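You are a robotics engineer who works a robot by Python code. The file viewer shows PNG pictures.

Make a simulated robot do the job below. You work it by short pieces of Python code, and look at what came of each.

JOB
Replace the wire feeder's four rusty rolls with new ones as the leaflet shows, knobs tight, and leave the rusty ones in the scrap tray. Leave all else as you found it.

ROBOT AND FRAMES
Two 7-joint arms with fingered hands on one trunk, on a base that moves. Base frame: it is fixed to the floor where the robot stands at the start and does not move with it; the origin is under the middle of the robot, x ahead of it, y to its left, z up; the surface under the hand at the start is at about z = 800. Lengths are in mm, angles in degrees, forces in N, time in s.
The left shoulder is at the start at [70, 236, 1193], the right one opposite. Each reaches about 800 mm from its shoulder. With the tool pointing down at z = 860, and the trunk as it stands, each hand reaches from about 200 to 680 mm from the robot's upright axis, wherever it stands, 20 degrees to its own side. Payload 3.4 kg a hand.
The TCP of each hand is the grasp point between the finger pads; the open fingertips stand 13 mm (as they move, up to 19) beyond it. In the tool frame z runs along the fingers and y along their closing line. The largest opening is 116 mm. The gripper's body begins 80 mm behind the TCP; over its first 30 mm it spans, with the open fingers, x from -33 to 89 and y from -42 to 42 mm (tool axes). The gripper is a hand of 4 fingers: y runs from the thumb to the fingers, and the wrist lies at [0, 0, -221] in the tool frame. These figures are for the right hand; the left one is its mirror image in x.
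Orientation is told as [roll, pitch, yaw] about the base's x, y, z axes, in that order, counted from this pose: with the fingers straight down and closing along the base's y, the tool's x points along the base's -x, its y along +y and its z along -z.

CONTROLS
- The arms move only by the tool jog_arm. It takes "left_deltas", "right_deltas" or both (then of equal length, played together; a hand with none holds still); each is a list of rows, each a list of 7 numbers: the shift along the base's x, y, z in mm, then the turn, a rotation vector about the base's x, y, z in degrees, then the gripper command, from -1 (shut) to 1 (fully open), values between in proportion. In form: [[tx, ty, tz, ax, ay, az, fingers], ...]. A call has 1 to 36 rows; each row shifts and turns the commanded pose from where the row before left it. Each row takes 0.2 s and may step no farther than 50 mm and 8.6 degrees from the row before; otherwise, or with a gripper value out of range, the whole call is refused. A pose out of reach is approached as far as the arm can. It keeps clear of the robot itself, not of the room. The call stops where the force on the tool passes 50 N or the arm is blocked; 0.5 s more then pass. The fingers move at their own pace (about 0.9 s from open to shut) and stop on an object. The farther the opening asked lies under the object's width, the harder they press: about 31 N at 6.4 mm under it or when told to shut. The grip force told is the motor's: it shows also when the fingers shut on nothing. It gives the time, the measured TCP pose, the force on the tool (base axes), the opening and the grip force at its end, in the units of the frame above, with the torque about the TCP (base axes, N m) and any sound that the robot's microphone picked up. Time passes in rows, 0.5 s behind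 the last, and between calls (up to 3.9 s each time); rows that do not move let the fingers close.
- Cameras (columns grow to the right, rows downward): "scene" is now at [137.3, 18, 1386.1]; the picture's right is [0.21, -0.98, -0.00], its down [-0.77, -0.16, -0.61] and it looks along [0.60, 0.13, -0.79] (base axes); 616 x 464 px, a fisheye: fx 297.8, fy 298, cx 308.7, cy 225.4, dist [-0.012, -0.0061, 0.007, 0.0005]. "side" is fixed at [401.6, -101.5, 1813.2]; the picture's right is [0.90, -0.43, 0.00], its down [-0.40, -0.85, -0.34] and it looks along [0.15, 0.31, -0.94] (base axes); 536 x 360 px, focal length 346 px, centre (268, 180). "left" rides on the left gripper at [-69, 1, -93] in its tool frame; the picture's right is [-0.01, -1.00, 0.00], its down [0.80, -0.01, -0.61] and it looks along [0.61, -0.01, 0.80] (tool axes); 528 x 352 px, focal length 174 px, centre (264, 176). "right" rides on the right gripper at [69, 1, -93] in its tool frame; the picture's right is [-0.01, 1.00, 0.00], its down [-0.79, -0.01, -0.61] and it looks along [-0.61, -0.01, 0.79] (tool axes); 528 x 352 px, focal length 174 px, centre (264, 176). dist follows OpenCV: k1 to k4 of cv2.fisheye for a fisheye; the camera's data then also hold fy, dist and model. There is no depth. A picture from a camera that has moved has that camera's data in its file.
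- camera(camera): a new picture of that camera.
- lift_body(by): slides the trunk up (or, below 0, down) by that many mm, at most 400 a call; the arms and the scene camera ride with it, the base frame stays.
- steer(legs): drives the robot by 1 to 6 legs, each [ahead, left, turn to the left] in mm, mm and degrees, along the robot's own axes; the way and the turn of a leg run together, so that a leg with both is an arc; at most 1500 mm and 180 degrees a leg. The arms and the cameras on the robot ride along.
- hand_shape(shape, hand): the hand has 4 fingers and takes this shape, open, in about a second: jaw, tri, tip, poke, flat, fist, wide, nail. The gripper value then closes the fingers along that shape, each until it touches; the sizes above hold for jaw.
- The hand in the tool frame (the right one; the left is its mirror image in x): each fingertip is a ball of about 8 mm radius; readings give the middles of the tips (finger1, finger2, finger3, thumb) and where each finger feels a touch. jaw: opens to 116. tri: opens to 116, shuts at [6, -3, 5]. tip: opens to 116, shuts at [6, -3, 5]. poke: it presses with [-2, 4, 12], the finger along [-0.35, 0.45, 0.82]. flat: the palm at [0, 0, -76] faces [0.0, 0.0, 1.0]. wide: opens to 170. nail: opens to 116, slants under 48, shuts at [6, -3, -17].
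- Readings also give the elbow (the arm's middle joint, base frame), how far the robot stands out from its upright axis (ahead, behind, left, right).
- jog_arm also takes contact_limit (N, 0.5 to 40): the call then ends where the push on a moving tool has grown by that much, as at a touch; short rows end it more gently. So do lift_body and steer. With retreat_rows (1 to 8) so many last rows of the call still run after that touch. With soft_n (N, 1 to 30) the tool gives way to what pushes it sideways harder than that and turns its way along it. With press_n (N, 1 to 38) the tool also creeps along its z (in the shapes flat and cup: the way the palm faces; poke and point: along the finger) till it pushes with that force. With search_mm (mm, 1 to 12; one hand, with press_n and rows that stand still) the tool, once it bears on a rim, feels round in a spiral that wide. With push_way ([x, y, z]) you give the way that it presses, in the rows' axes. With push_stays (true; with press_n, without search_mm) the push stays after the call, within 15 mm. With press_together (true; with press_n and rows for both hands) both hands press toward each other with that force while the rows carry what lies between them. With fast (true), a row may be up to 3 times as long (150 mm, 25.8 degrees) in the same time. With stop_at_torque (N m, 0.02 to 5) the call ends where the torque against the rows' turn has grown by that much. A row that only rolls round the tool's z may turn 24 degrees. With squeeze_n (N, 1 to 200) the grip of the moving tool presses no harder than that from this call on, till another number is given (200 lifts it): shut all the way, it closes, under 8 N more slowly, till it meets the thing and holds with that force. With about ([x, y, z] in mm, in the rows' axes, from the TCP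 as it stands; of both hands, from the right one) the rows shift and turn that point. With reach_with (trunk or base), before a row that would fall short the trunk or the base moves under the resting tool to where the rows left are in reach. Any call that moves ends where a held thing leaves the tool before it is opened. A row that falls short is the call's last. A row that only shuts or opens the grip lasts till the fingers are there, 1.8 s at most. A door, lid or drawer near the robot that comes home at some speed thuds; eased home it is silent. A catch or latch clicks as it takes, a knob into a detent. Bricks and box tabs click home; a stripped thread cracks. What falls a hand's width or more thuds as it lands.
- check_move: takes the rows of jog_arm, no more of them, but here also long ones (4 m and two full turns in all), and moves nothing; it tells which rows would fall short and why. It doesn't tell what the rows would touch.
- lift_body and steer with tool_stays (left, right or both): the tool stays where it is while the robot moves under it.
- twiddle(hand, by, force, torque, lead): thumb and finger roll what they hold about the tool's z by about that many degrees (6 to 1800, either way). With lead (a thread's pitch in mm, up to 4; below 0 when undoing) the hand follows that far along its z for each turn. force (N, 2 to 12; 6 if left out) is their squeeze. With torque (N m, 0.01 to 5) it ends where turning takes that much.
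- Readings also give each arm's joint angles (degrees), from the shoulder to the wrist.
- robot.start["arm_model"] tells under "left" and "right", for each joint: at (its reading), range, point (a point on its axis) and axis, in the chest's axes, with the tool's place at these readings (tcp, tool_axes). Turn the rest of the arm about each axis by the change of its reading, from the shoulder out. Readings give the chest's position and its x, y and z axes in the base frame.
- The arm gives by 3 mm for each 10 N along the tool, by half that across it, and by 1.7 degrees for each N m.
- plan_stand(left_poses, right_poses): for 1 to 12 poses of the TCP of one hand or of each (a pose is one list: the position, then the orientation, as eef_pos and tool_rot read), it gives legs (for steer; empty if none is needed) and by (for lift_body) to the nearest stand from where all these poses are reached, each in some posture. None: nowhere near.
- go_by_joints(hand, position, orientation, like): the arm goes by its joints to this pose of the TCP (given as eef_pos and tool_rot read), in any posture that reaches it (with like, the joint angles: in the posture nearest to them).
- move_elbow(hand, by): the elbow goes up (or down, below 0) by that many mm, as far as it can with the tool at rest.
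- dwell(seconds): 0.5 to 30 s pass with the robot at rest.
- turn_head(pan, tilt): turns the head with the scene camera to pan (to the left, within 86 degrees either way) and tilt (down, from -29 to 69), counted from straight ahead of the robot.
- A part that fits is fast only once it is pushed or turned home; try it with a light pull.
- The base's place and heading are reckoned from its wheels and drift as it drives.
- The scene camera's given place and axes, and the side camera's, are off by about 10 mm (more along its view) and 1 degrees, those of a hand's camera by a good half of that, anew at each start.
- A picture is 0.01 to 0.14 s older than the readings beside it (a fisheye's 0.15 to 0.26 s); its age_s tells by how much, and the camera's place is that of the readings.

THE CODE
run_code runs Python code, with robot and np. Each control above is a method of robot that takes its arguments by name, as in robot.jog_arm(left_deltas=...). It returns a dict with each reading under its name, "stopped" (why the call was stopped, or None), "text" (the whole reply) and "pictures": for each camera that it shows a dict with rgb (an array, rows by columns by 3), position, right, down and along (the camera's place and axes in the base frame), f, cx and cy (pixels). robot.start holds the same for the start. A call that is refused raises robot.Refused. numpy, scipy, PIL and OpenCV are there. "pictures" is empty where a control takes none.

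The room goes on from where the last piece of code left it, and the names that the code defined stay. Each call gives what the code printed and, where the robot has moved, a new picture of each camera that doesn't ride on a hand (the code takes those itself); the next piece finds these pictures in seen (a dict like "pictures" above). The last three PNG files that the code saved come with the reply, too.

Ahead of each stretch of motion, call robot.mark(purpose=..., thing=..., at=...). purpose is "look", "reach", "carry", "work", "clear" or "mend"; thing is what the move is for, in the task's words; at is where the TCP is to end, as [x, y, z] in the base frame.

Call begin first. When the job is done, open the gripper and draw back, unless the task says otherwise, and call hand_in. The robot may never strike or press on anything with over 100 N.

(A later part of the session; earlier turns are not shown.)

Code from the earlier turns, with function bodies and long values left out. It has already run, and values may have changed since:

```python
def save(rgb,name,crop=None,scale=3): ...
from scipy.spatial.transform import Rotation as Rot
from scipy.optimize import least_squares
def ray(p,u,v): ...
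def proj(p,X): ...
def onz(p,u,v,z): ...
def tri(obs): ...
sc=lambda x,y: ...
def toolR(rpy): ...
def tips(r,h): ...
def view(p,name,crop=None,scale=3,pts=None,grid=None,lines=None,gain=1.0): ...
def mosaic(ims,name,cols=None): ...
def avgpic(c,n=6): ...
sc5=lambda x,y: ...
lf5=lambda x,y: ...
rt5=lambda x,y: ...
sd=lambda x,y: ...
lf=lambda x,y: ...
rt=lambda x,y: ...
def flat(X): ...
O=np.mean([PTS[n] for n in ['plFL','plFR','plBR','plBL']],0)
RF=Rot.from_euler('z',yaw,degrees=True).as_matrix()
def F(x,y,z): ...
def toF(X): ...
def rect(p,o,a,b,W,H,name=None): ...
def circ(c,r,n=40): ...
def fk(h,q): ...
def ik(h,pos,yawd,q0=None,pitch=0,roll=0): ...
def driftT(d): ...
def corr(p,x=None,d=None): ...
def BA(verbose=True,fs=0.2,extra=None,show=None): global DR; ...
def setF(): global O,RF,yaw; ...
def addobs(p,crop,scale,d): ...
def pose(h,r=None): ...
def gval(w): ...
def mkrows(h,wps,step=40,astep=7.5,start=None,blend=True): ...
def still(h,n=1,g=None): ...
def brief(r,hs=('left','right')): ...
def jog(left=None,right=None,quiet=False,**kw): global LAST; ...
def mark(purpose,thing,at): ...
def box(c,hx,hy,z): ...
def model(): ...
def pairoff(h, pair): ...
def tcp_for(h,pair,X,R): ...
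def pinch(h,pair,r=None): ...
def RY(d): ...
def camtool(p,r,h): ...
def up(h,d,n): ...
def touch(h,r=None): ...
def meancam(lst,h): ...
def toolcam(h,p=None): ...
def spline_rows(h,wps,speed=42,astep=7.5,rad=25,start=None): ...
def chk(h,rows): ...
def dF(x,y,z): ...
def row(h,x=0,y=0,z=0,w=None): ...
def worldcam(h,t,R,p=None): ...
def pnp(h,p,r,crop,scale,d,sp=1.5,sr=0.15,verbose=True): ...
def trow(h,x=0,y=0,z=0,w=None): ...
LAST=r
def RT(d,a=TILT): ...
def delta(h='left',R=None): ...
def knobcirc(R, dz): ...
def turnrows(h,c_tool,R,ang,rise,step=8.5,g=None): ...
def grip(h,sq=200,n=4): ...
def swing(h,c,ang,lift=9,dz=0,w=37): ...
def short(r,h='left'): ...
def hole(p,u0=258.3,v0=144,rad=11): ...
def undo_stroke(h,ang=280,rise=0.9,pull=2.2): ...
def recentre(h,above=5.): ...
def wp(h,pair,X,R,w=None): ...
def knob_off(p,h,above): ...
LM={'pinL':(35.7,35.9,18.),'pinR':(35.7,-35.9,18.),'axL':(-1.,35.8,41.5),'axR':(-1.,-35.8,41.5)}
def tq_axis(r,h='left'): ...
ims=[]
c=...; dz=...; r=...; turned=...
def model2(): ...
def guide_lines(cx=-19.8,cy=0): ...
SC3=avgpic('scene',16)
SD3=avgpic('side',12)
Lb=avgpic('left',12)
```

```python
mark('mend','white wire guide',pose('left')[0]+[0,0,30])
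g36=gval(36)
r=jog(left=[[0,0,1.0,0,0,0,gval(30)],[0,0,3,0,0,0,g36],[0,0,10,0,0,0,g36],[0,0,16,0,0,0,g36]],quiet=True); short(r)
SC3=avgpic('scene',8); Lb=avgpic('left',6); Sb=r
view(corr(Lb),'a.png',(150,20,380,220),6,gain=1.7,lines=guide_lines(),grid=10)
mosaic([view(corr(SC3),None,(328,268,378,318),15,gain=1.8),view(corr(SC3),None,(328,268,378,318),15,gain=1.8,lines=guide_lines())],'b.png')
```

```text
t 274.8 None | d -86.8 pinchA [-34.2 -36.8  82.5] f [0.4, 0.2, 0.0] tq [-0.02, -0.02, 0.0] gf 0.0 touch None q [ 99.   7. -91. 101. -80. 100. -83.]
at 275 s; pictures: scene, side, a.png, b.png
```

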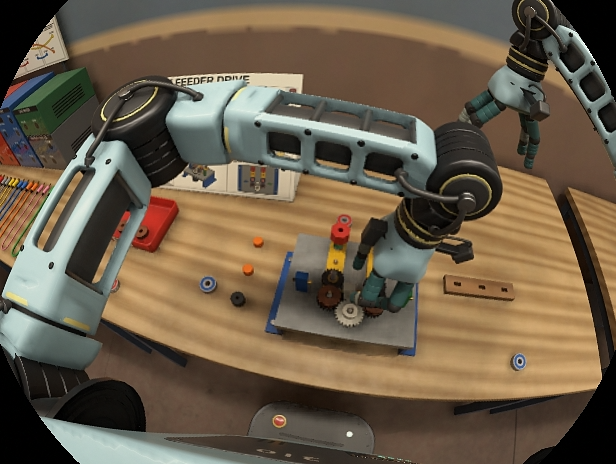

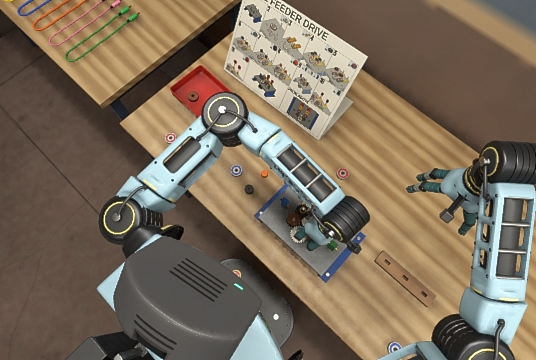

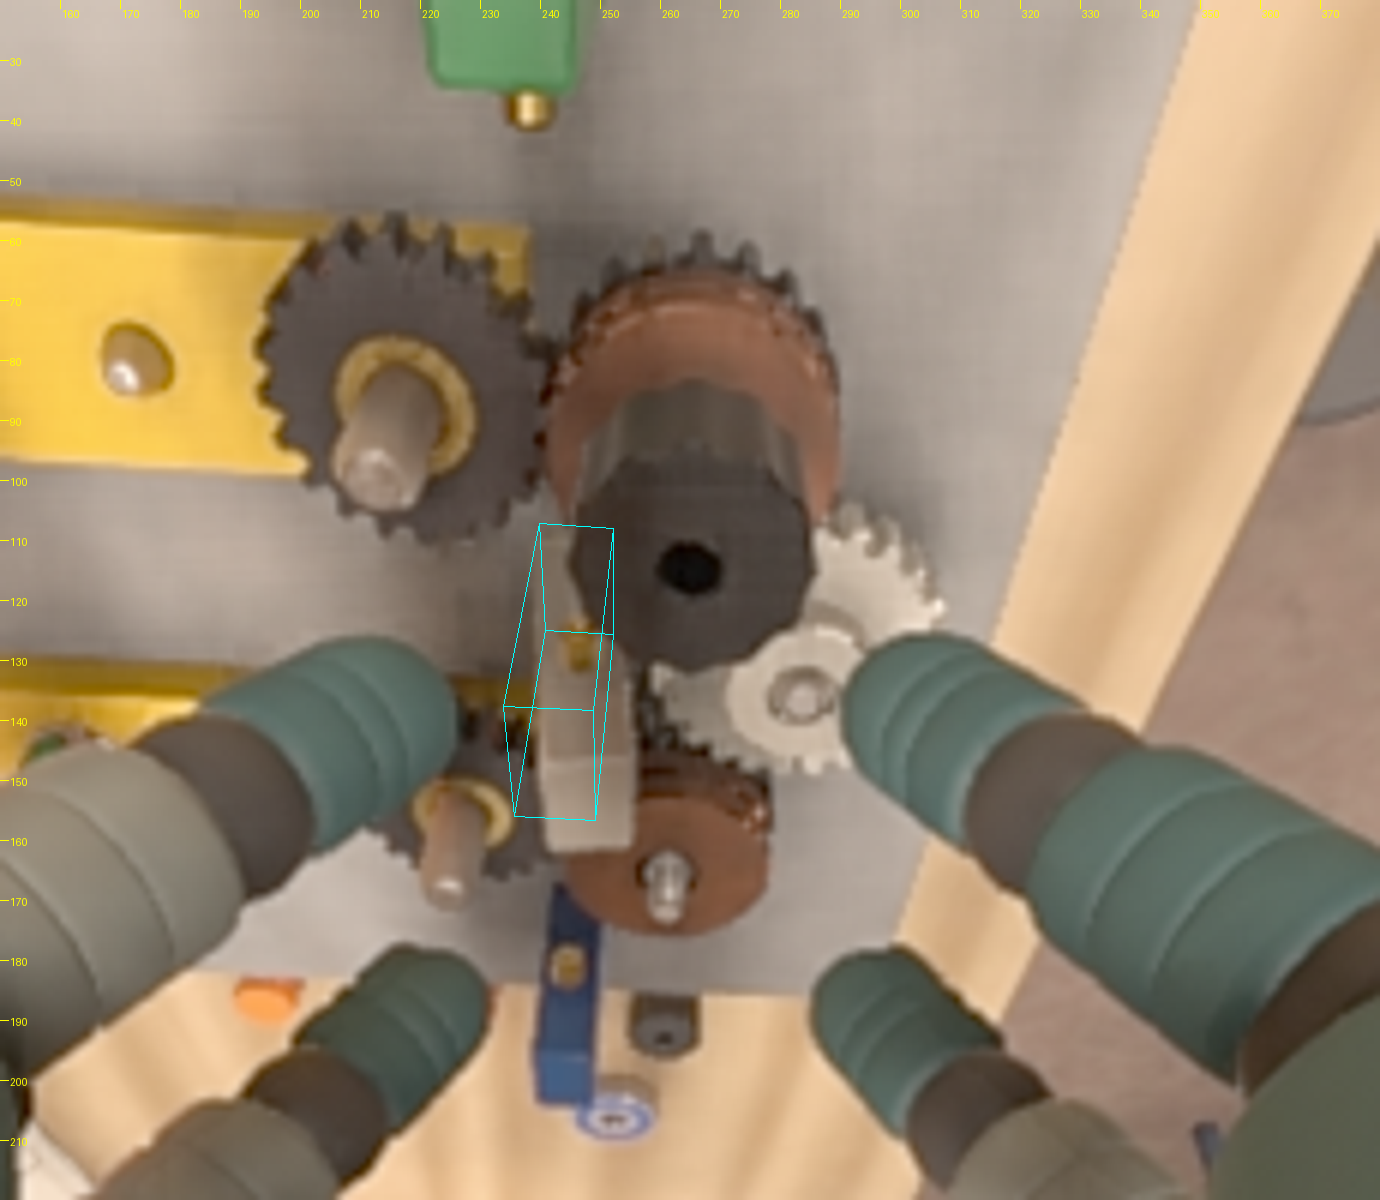

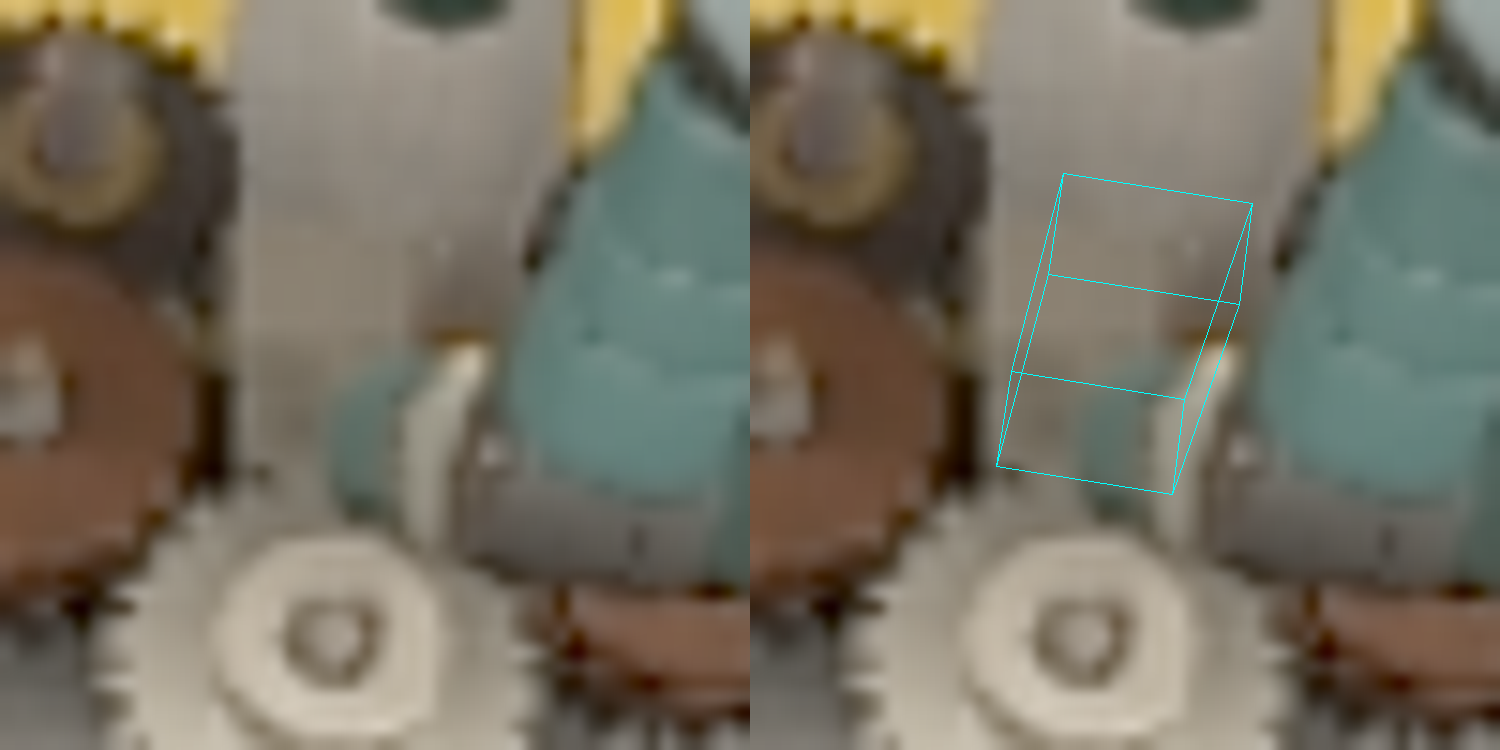

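```python
d={}; d[(-38.5,-35.8,57.3)]=(690,568); d[LM['pinR']]=(125,378); d[LM['axR']]=(378,468); d[LM['axL']]=(449,886); d['gear']=(803,694); d['blueL']=(612,1119)
t,Rr=pnp('left',Lb,Sb,(150,20),6,d); wc=worldcam('left',t,Rr,Lb)
# guide model: origin at the middle of its foot on the plate
def gpts(x,Pl):
    return np.array([F(*(np.array([-19.8,0,0])+x[:3]+Rot.from_rotvec(np.radians(x[3:6])).apply(p))) for p in Pl])
def glines(x):
    c=lambda z:[(6,10,z),(6,-10,z),(-6,-10,z),(-6,10,z),(6,10,z)]
    L=[gpts(x,c(48.2)),gpts(x,c(0))]+[gpts(x,[(a,b,0),(a,b,48.2)]) for a in(6,-6) for b in(10,-10)]+[gpts(x,[(0,-17,29),(0,17,29)])]
    return L
obs=[(wc,(6,-10,48.2),150+542/6,20+762/6),(wc,(-6,-10,48.2),150+637/6,20+755/6),(wc,(-6,10,48.2),150+632/6,20+850/6),(wc,(6,10,48.2),150+546/6,20+853/6),
(wc,(6,-10,0),150+541/6,20+528/6),
(corr(SC3),(6,10,48.2),328+222/15,268+238/15),(corr(SC3),(-6,10,48.2),328+218/15,268+342/15)]
def fitg(obs,x0=np.zeros(6),sp=(2,2,3,30,30,15)):
    f=lambda x:np.concatenate([np.concatenate([(proj(c,gpts(x,[p])[0])-[u,v])/0.6 for c,p,u,v in obs]),x/np.array(sp)])
    s=least_squares(f,x0); print(np.round(s.x,1),np.round(s.fun*0.6,1)[:-6]); return s.x
xg=fitg(obs); print('top',toF(gpts(xg,[(0,0,48.2)])[0]))
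view(wc,'a.png',(215,90,295,180),12,gain=1.9,lines=glines(xg))
view(corr(SC3),'b.png',(328,268,378,318),15,gain=1.8,lines=glines(xg))
```

```text
read [-35.1 -19.5  90.7] cam [-34.8 -18.5  91.8] pnp [-35.9 -17.4  92. ] rot [0.58, 11.9, -66.29] res [0.5, -0.3, 0.6, -0.5, -0.4, 1.6, -0.3, 0.9, -0.3, -0.1, 0.1, -0.3]
[-1.4  0.2  1.4 -9.4 -6.   0.6] [ 0.6  0.  -0.7  0.7  0.  -0.9  1.3 -0.9 -0.1  0.5  0.4 -1.3 -0.3 -1.1]
top [-26.3   8.1  48.7]
at 275 s; pictures: a.png, b.png
```

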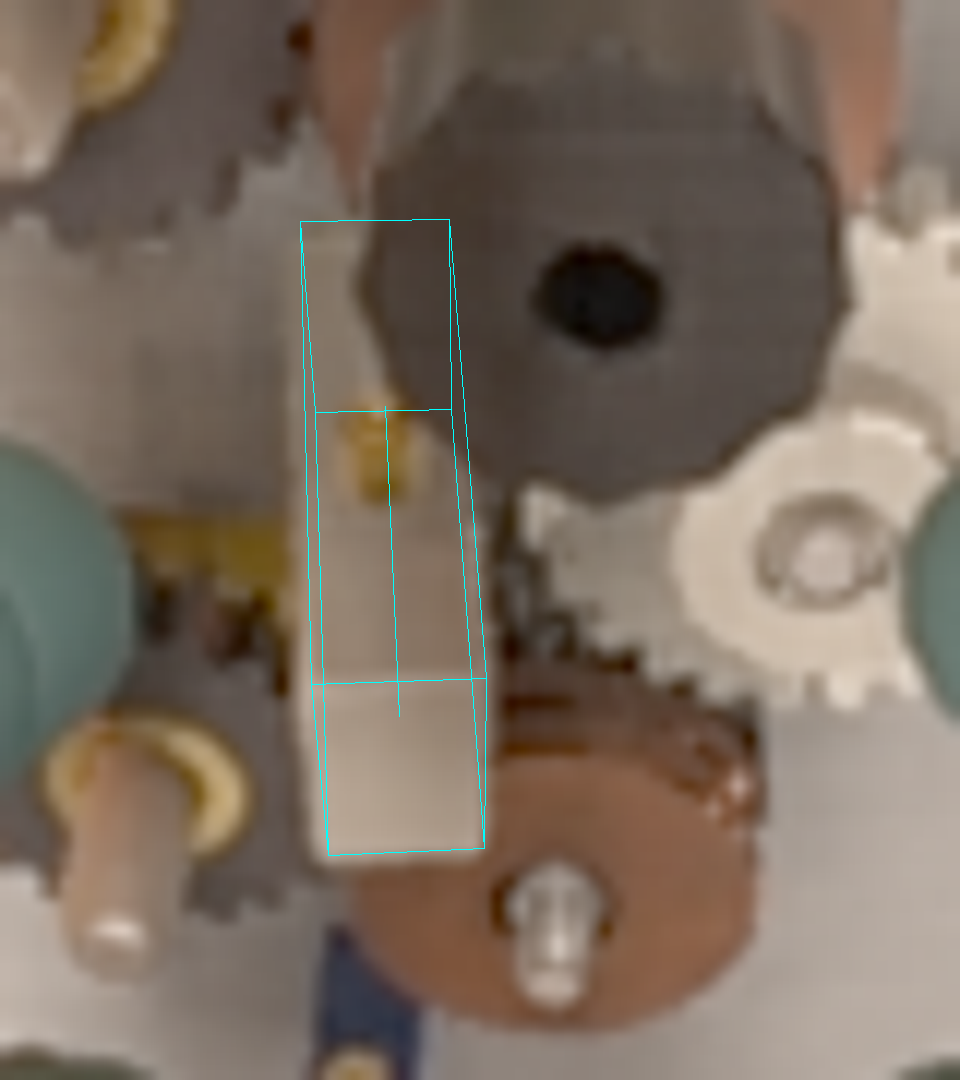

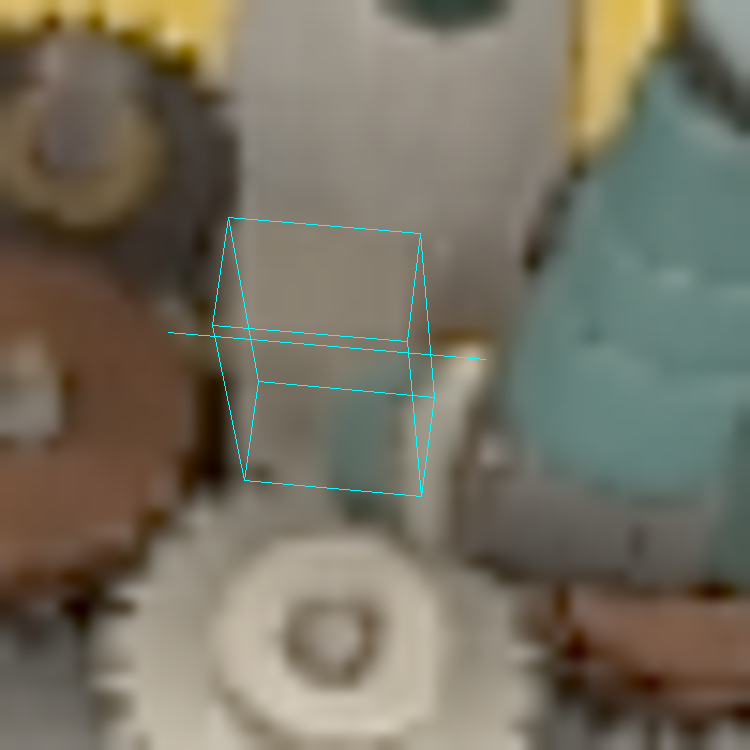

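```python
gp=gpts(xg,[(0,0,42.5)])[0]
R=Rot.from_rotvec(RF@np.radians([0,-3,0])).as_matrix()@RT(-90,15)
g=tcp_for('left','A',gp,R)
rows=spline_rows('left',[(tcp_for('left','A',gp+[0,0,32],R),R,26),(g+[0,0,14],R,26)],speed=25,rad=8,start=(t,Rr))
Rend=Rot.from_rotvec(RF@np.radians(-xg[3:6])).as_matrix()@R
print(robot.check_move(left_deltas=rows+mkrows('left',[(tcp_for('left','A',F(-19.8,0,42.5),Rend),Rend,26)],start=(g+[0,0,14],R)))['text'])
mark('mend','white wire guide',g)
r=jog(left=rows,quiet=True); short(r)
Lb=avgpic('left',4); Sb=r
view(corr(Lb),'a.png',(150,20,380,220),6,gain=1.7,lines=glines(xg),grid=10)
```

```text
every row is in reach
left fingertips at the last pose, as now bent (base frame): [[615.0, 43.0, 910.0], [604.0, 77.0, 924.0], [555.0, 59.0, 927.0], [566.0, 26.0, 911.0]]
t 276.1 None | d -90.0 pinchA [-28.6   4.   55.5] f [-0.3, 0.3, 0.2] tq [0.02, -0.03, -0.05] gf 0.0 touch None q [ 98.  13. -96. 108. -85.  99. -85.]
at 276 s; pictures: scene, side, a.png
```

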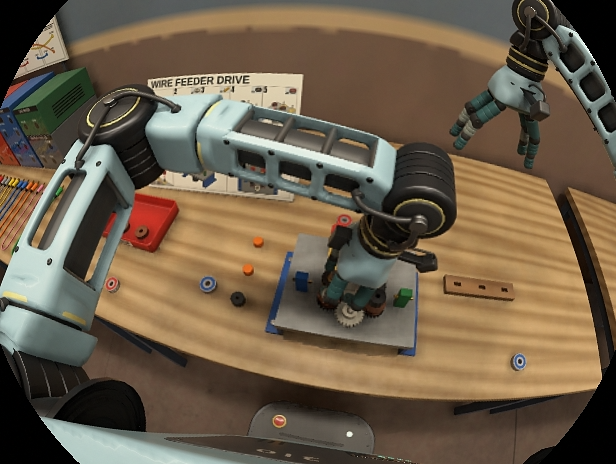

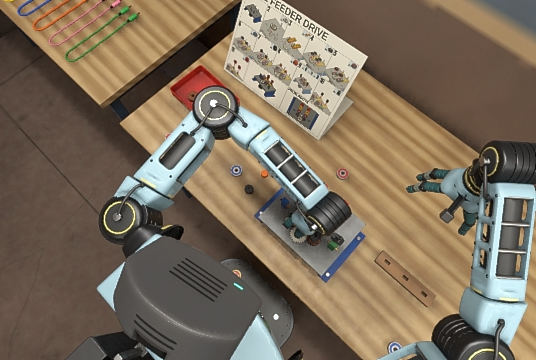

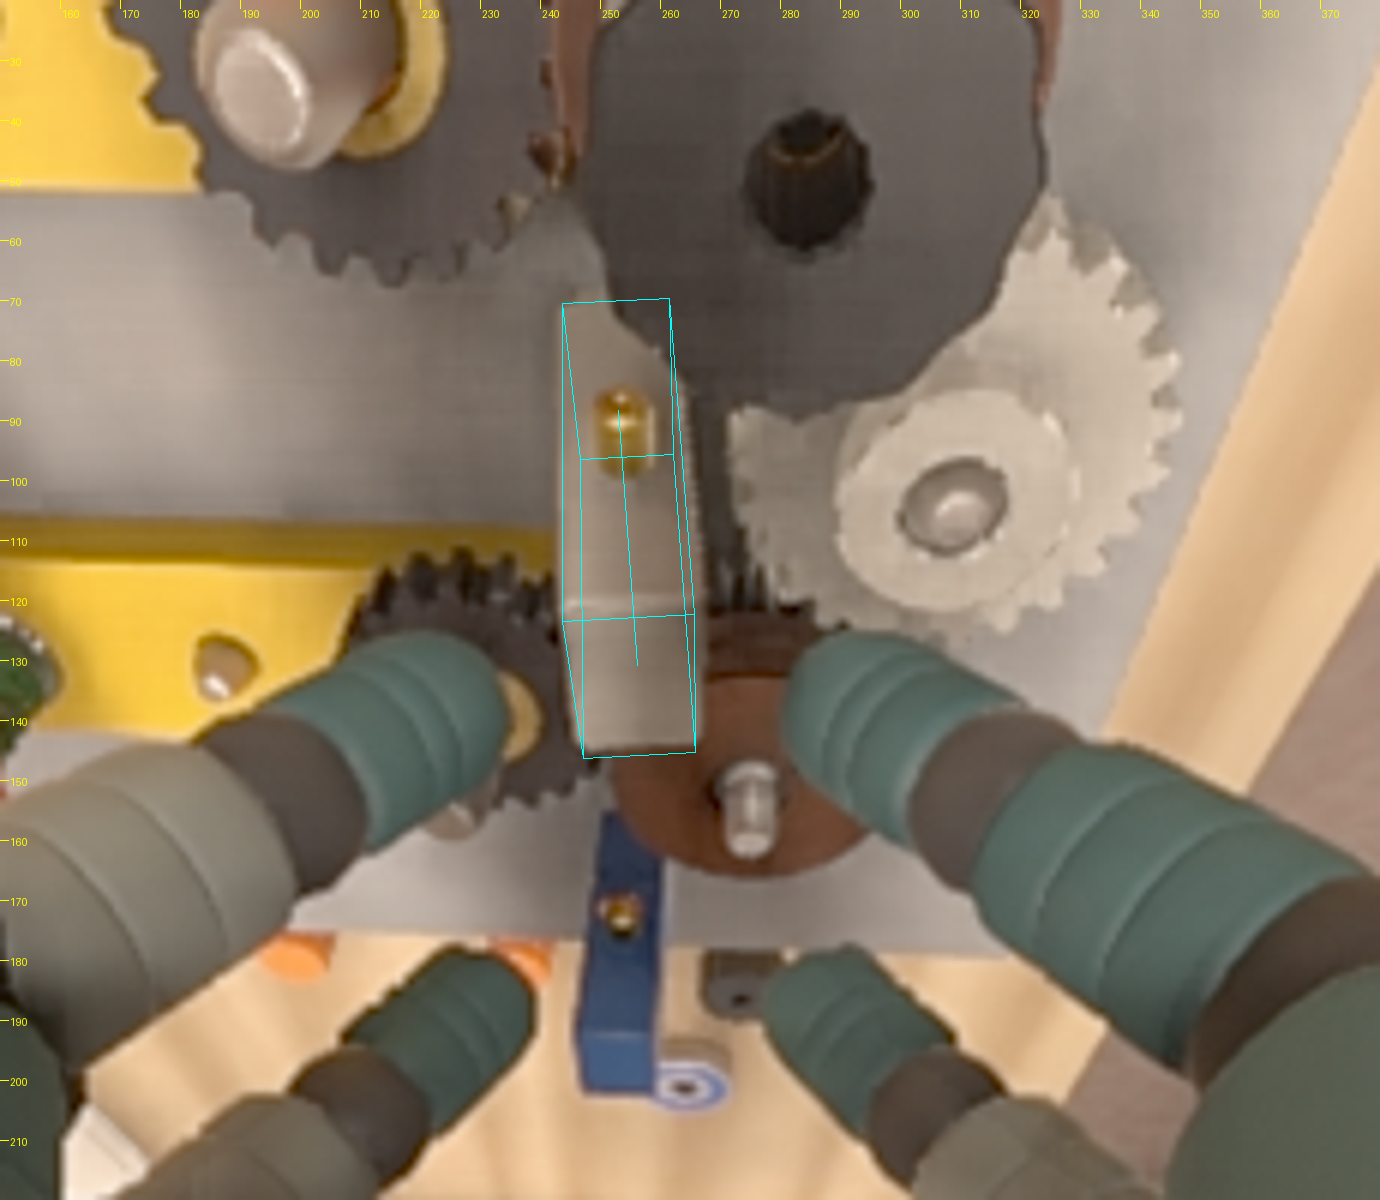

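```python
d={}; d[(-38.5,-35.8,57.3)]=(806,184); d[LM['pinL']]=(213,687); d[LM['axR']]=(261,98); d['gear']=(953,506); d['blueL']=(683,1087)
t,Rr=pnp('left',Lb,Sb,(150,20),6,d); wc2=worldcam('left',t,Rr,Lb); print(toF(t+Rr@pairoff('left','A')))
f6=lambda x,y:(150+x/6,20+y/6)
obs2=obs+[(wc2,(6,-10,48.2),*f6(560,612)),(wc2,(-6,-10,48.2),*f6(701,602)),(wc2,(-6,10,48.2),*f6(702,745)),(wc2,(6,10,48.2),*f6(579,753)),(wc2,(6,-10,0),*f6(560,298))]
xg=fitg(obs2,xg); gp=gpts(xg,[(0,0,42.5)])[0]; print(toF(gp))
print('stud top',[toF(onz(wc2,*f6(748,842),O[2]+z)) for z in(42,44,46)])
g=tcp_for('left','A',gp,R)
r=jog(left=mkrows('left',[(g+[0,0,8],R,24,8),(g,R,24,4)],start=(t,Rr)),contact_limit=2.5,quiet=True); short(r)
La=avgpic('left',2)
if not r['stopped']:
    r=grip('left',16); short(r); print(r['left_fingertips'])
Lb=avgpic('left',2)
mosaic([view(p,None,(190,60,330,220),5.5,gain=1.7) for p in(La,Lb)],'a.png')
```

```text
read [-29.4  21.6  64.4] cam [-29.   23.   64.7] pnp [-28.5  24.6  64.6] rot [3.02, 14.8, -68.85] res [-0.0, 0.2, 0.7, -0.2, -0.2, -0.3, -0.1, 0.5, -0.1, -0.2]
[-28.    7.3  54.9]
[-1.   0.7  1.6 -8.9 -6.3  0.7] [ 0.4  0.2 -0.8  0.8 -0.1 -0.6  1.2 -0.5 -0.6  1.   0.4 -1.5 -0.3 -1.3  0.6 -0.5 -0.5 -0.  -0.6  0.   1.1 -0.2  0.3 -0.5]
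[-25.5   7.2  43.3]
stud top [array([-38.3,  37.7,  42. ]), array([-38.2,  35.6,  44. ]), array([-38.1,  33.4,  46. ])]
t 277.2 None | d -90.0 pinchA [-23.1   4.5  42.8] f [0.7, -0.4, 0.2] tq [-0.02, -0.03, 0.01] gf 0.2 touch None q [ 97.  13. -97. 107. -87.  98. -86.] 
t 279.1 None | d -90.0 pinchA [-22.4   3.7  43.8] f [0.17, -0.11, 0.04] tq [0.0, -0.01, 0.02] gf 16.3 touch [[-19.1, 7.7, 3.8], None, None, [-18.7, -4.6, 2.9]] q [ 97.  13. -97. 107. -87.  98. -86.] 
[[-19.6, 13.2, 3.5], [19.1, 3.6, 4.6], [19.6, -5.7, 4.5], [-19.4, -11.8, 2.8]]
at 279 s; pictures: scene, side, a.png
```

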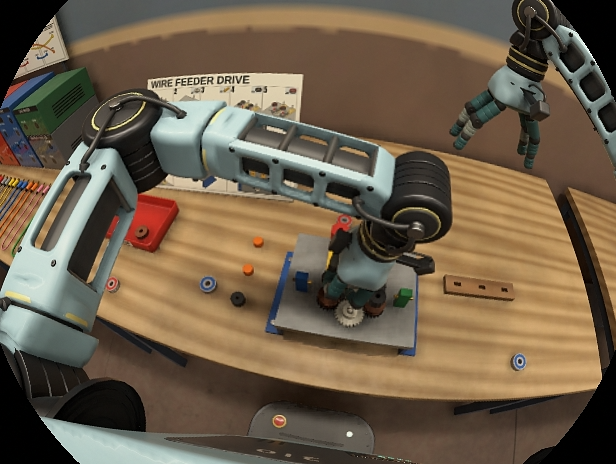

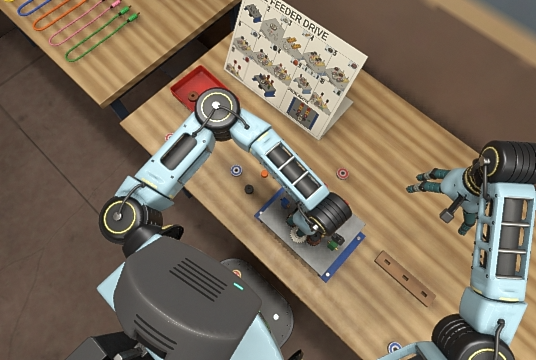

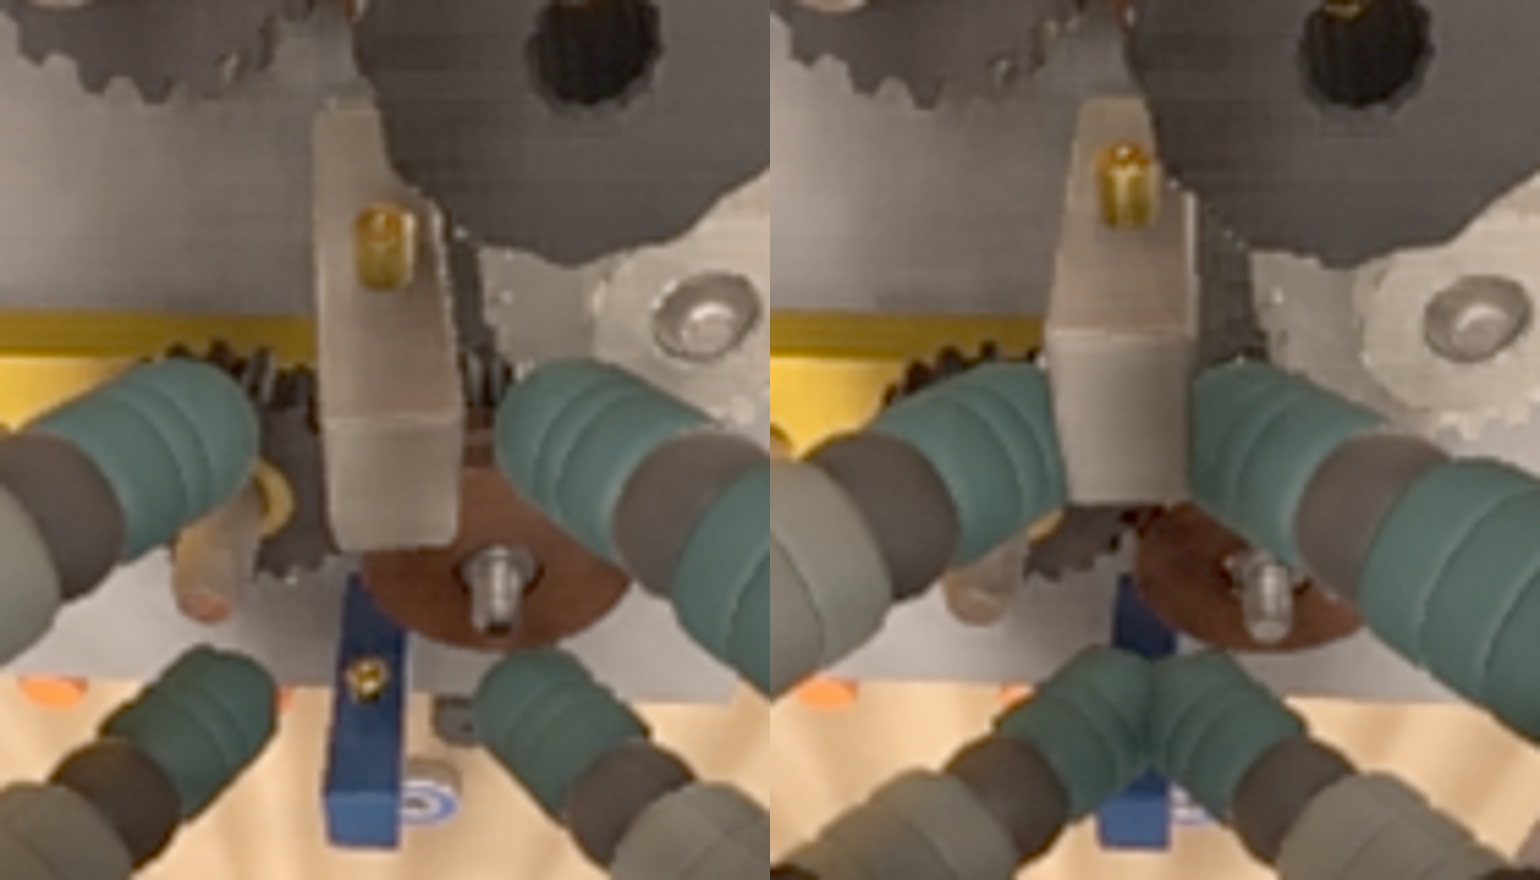

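```python
LM['stL']=(-38.4,36,43.8); LM['stR']=(-38.5,-35.8,43.8)
Lb=avgpic('left',6)
d={}; d[(-38.5,-35.8,57.3)]=(595,48); d[LM['stL']]=(498,626); d[LM['axL']]=(208,606); d['gear']=(705,318)
t,Rr=pnp('left',Lb,LAST,(190,60),5.5,d); wc3=worldcam('left',t,Rr,Lb); print(toF(t+Rr@pairoff('left','A')))
f5=lambda x,y:(190+(x-770)/5.5,60+y/5.5)
obs3=[(wc3,(6,-10,48.2),*f5(1046,331)),(wc3,(-6,-10,48.2),*f5(1199,335)),(wc3,(-6,10,48.2),*f5(1190,503)),(wc3,(6,10,48.2),*f5(1064,504)),(wc3,(6,-10,0),*f5(1080,98))]
xg=fitg(obs3,np.zeros(6),sp=(1,1,1.5,30,30,8)); print('top',toF(gpts(xg,[(0,0,48.2)])[0]))
mosaic([view(wc3,None,(220,60,300,170),9,gain=1.8,lines=glines(xg)),view(wc3,None,(220,60,300,170),9,gain=1.8,lines=glines(np.zeros(6)))],'a.png')
```

```text
read [-23.5  21.8  51.8] cam [-24.   22.5  51.2] pnp [-24.3  23.4  53. ] rot [3.08, 14.86, -68.85] res [-0.0, -0.1, 0.3, 0.6, -0.0, -0.6, -0.1, 0.3]
[-23.7   6.1  43.2]
[ 0.6  1.1  1.2  1.9 -3.7 -1.2] [ 1.  -0.1 -1.  -0.6 -0.6  0.7  0.7  0.4  0.1 -0.6]
top [-22.3  -0.5  49.3]
at 279 s; pictures: a.png
```

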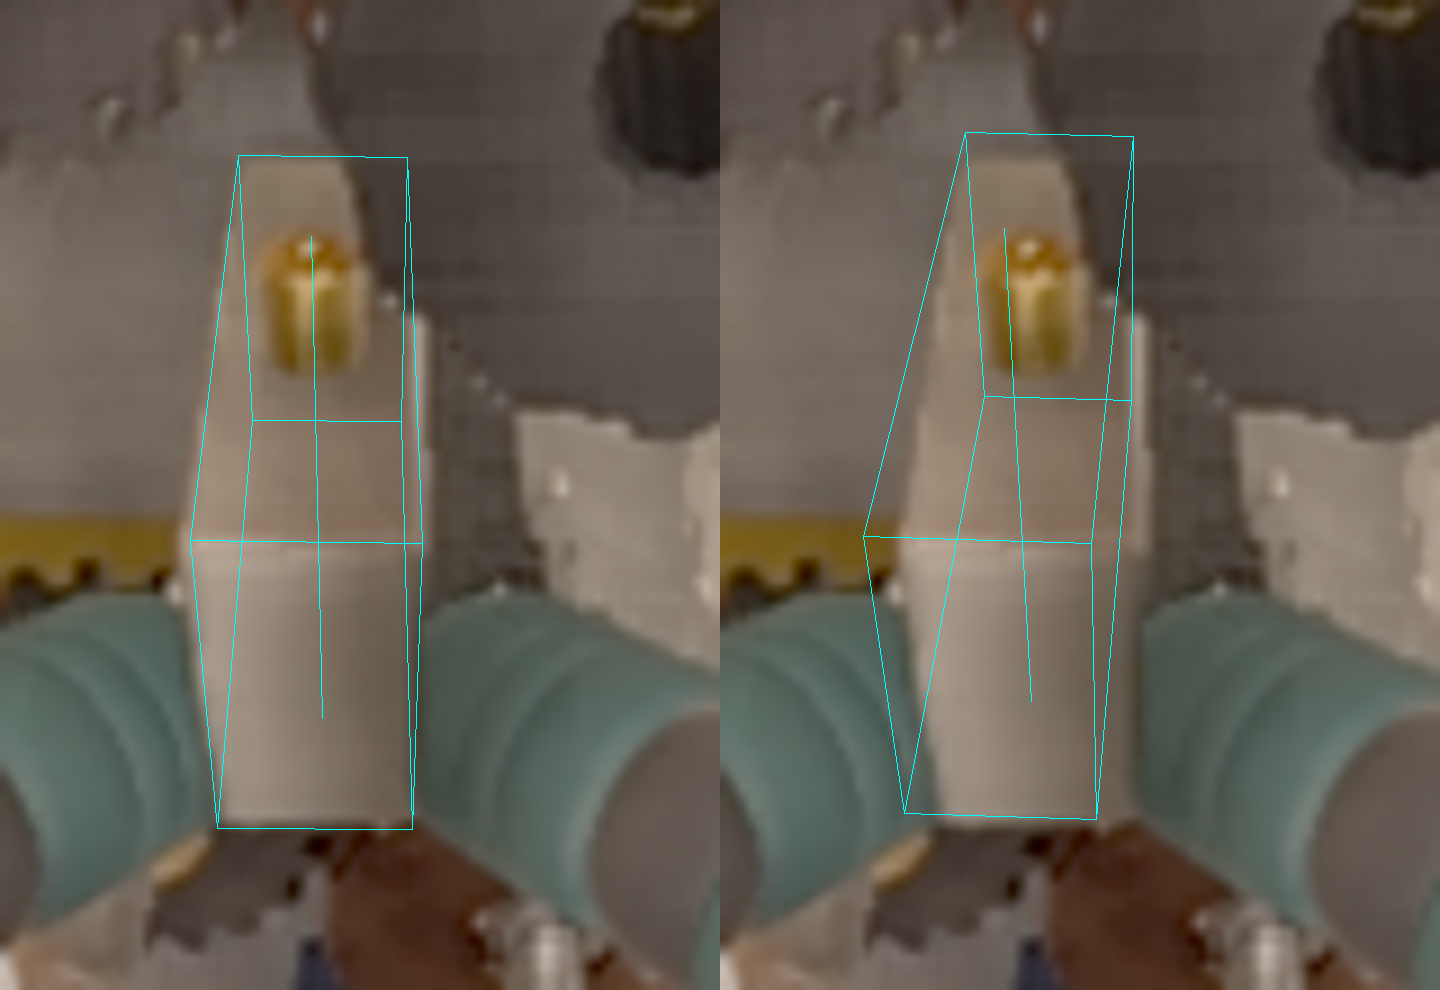

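```python
foot=F(-19.5,0.5,0); Q=Rot.from_rotvec(RF@np.radians([0,3.1,0])).as_matrix()
rows=mkrows('left',[(foot+Q@(t-foot),Q@Rr,None,1.5)],start=(t,Rr))
r=jog(left=rows+still('left',2),quiet=True); short(r)
La=avgpic('left',2)
r=jog(left=up('left',-6,8),contact_limit=11,quiet=True); short(r)
Lb=avgpic('left',4)
mosaic([view(p,None,(190,60,330,220),5.5,gain=1.7) for p in(La,Lb)],'a.png')
```

```text
t 280.0 None | d -89.9 pinchA [-20.9   4.5  44.6] f [0.1, -0.39, -0.37] tq [0.01, -0.01, -0.04] gf 15.9 touch [[-19.4, 7.8, 4.2], None, None, [-19.2, -5.0, 3.7]] q [ 97.  13. -96. 105. -85.  99. -88.] 
t 281.9 None | d -90.0 pinchA [-22.    5.4  41.7] f [-1.4, 0.1, 8.7] tq [-0.17, -0.04, -0.02] gf 16.4 touch [[-19.1, 6.9, 3.9], None, None, [-18.8, -6.6, 3.0]] q [ 96.  13. -97. 105. -85.  98. -88.]
at 282 s; pictures: scene, side, a.png
```

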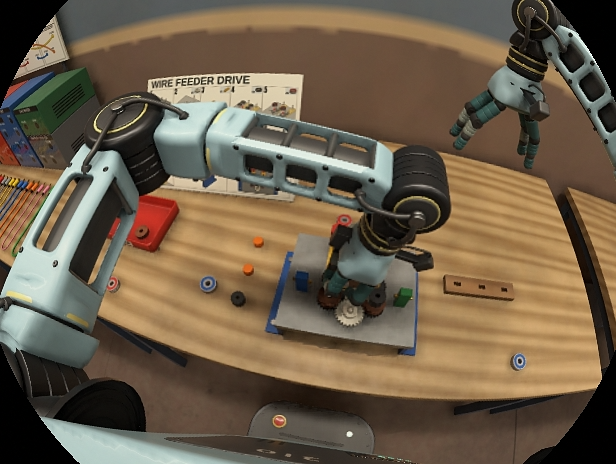

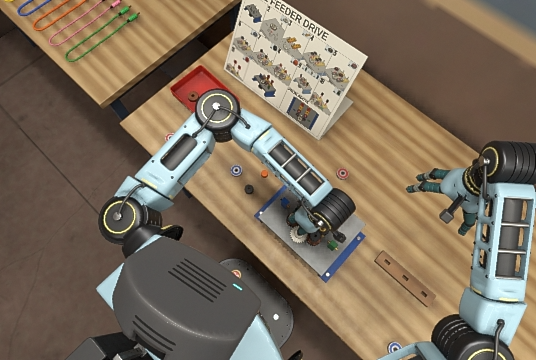

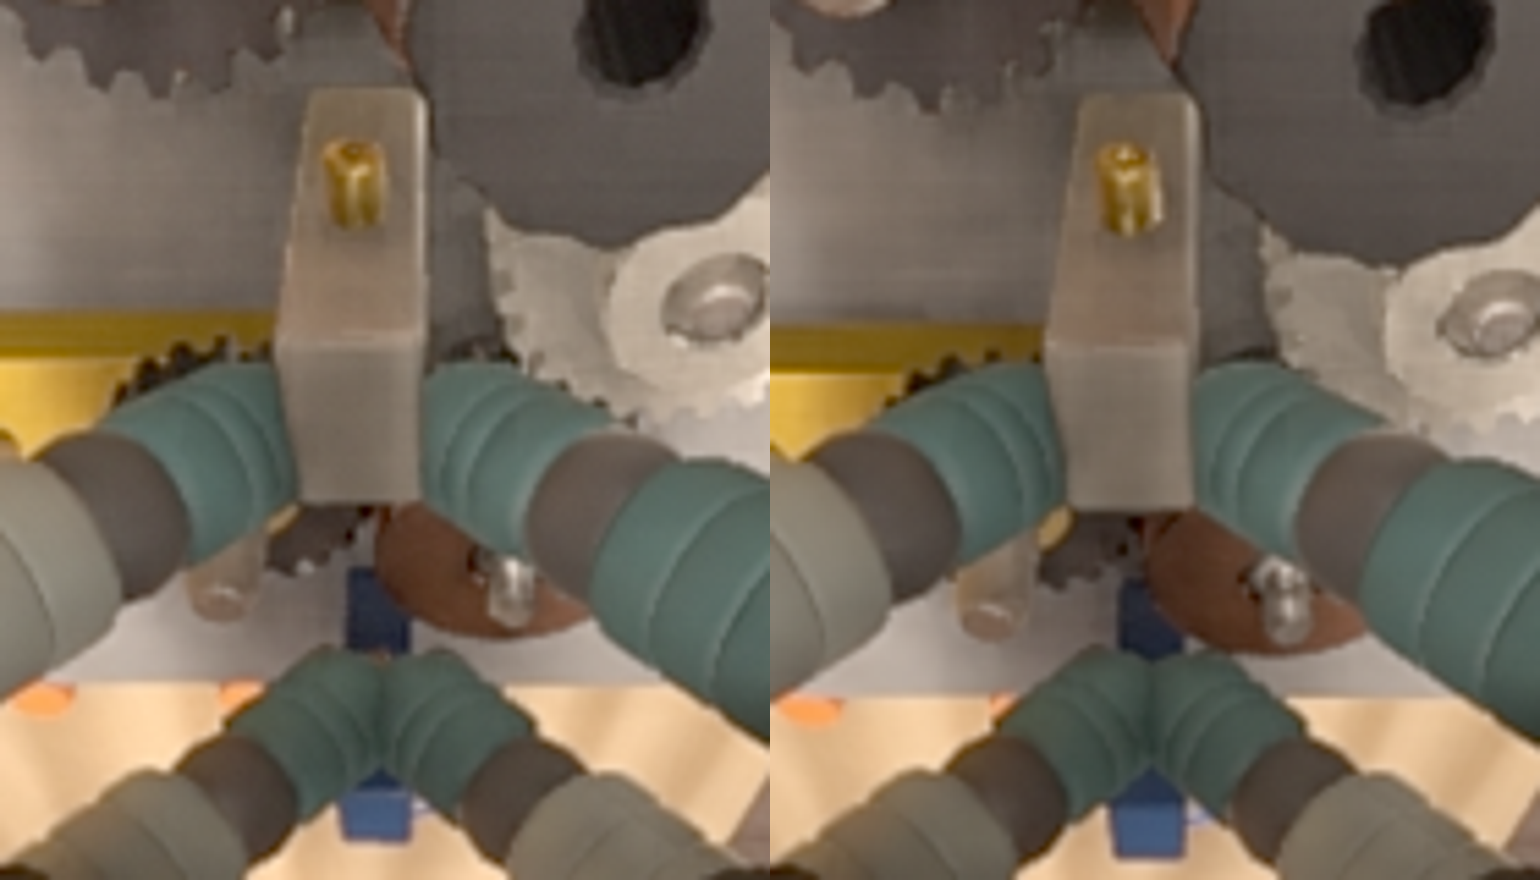

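```python
d={}; d[(-38.5,-35.8,57.3)]=(1425-770,42); d[LM['stL']]=(1288-770,630); d[LM['axL']]=(992-770,622); d['gear']=(1497-770,313); d[(-13.8,93,48.2)]=(1114-770,858); d[(-25.8,93,48.2)]=(1187-770,857)
t,Rr=pnp('left',Lb,LAST,(190,60),5.5,d); wc3=worldcam('left',t,Rr,Lb); print(toF(t+Rr@pairoff('left','A')))
obs3=[(wc3,(6,-10,48.2),*f5(1048,340)),(wc3,(-6,-10,48.2),*f5(1196,343)),(wc3,(-6,10,48.2),*f5(1191,510)),(wc3,(6,10,48.2),*f5(1068,510)),(wc3,(6,-10,0),*f5(1082,93)),(wc3,(-6,-10,0),*f5(1195,93))]
xg=fitg(obs3,np.zeros(6),sp=(1,1,1.5,30,30,8)); print('top',toF(gpts(xg,[(0,0,48.2)])[0]))
mosaic([view(wc3,None,(220,60,300,170),9,gain=1.8,lines=glines(xg)),view(wc3,None,(220,60,300,170),9,gain=1.8,lines=glines(np.zeros(6)))],'a.png')
```

```text
read [-22.   23.3  49.7] cam [-21.7  23.6  49.5] pnp [-21.4  24.2  51.1] rot [0.26, 15.07, -69.59] res [-0.0, -0.1, 0.4, 0.4, -0.0, -1.1, -0.4, 0.1, 0.3, 0.1, -0.1, 0.4]
[-21.4   7.   41.3]
[ 0.1  1.1  0.2  0.9 -0.1 -0.6] [ 0.4 -0.1 -0.4 -0.4 -0.3  0.6  0.3  0.4  0.8 -0.4 -0.8 -0.2]
top [-19.8   0.3  48.4]
at 282 s; pictures: a.png
```

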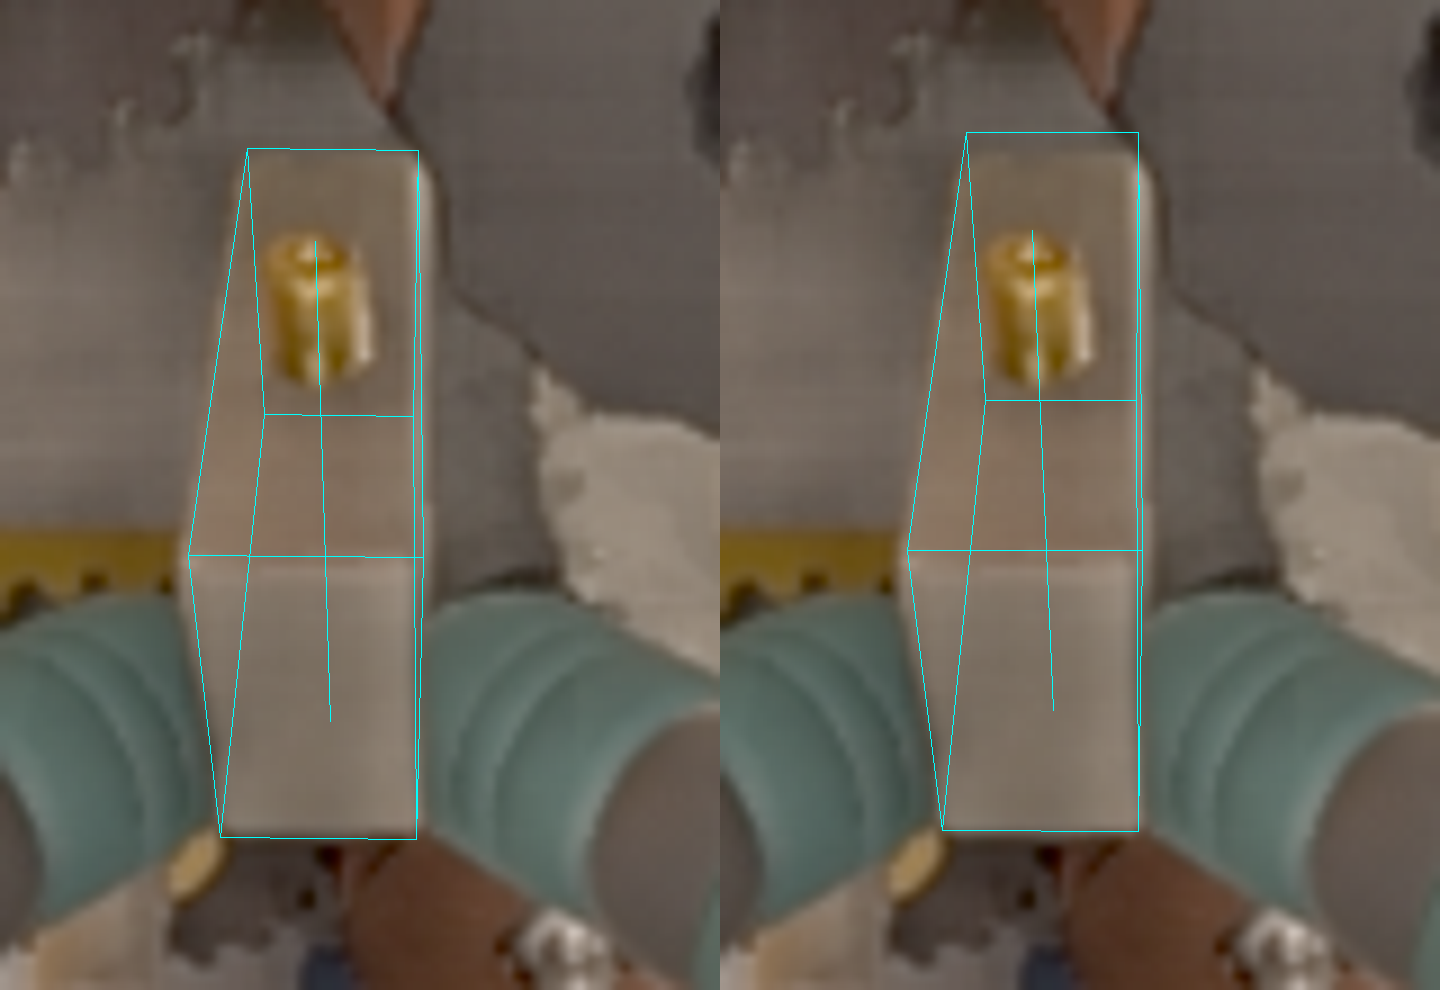

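```python
r=jog(left=up('left',-3.2,5)+still('left',2),contact_limit=12,squeeze_n=24,quiet=True); short(r)
La=avgpic('left',4)
r=jog(left=up('left',5.6,3)+still('left',3),quiet=True); short(r)
Lc=avgpic('left',4)
r=jog(left=up('left',1.2,1)+still('left',3),quiet=True); short(r)
Ld=avgpic('left',4)
mosaic([view(p,None,(220,60,310,190),5.5,gain=1.7) for p in(La,Lc,Ld)],'a.png')
```

```text
t 283.5 None | d -89.9 pinchA [-21.1   4.4  42.3] f [-0.38, 1.06, 13.9] tq [-0.2, -0.11, 0.01] gf 24.1 touch [[-18.3, 7.3, 2.6], None, None, [-18.4, -5.6, 3.3]] q [ 96.  13. -97. 105. -86.  98. -88.] 
t 284.8 None | d -89.9 pinchA [-21.9   5.5  41.7] f [0.5, 0.19, 2.74] tq [-0.04, -0.05, 0.02] gf 23.7 touch [[-18.9, 7.2, 2.8], None, None, [-18.8, -4.8, 2.6]] q [ 96.  13. -97. 105. -85.  98. -88.] 
t 285.9 None | d -89.9 pinchA [-21.9   5.7  42.2] f [0.58, -0.01, 0.08] tq [0.04, -0.02, 0.04] gf 23.4 touch [[-19.0, 7.1, 2.7], None, None, [-19.1, -5.8, 2.9]] q [ 96.  13. -97. 105. -85.  99. -88.]
at 286 s; pictures: scene, side, a.png
```

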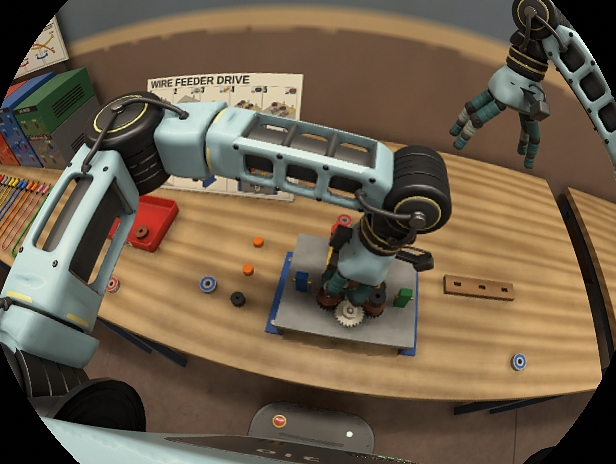

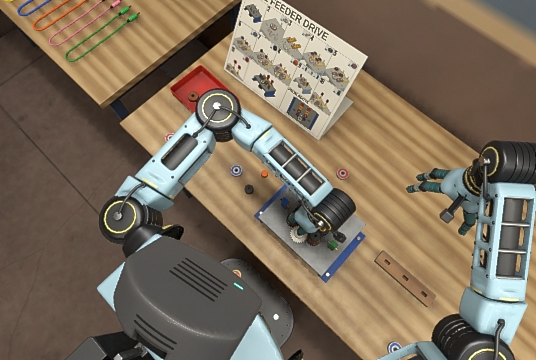

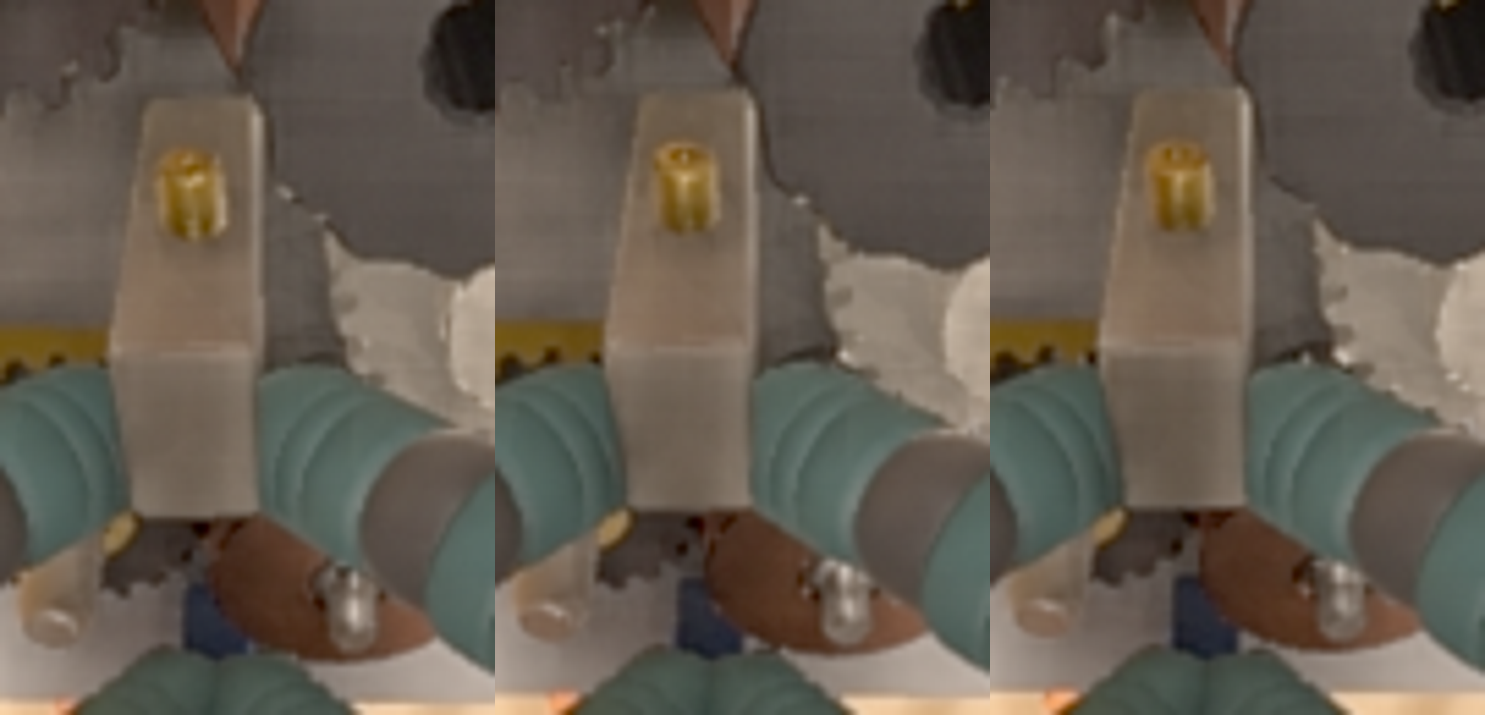

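```python
r=jog(left=up('left',1.5,1)+still('left',3),quiet=True); short(r)
Le=avgpic('left',4)
mosaic([view(p,None,(220,60,310,190),7,gain=1.7) for p in(Ld,Le)],'a.png')
```

```text
t 286.8 None | d -89.9 pinchA [-21.6   5.5  43.9] f [0.2, -0.06, -0.22] tq [-0.03, -0.03, 0.01] gf 23.8 touch [[-19.1, 6.5, 2.8], None, None, [-19.0, -6.3, 3.0]] q [ 97.  13. -96. 105. -85.  99. -88.]
at 287 s; pictures: scene, side, a.png
```

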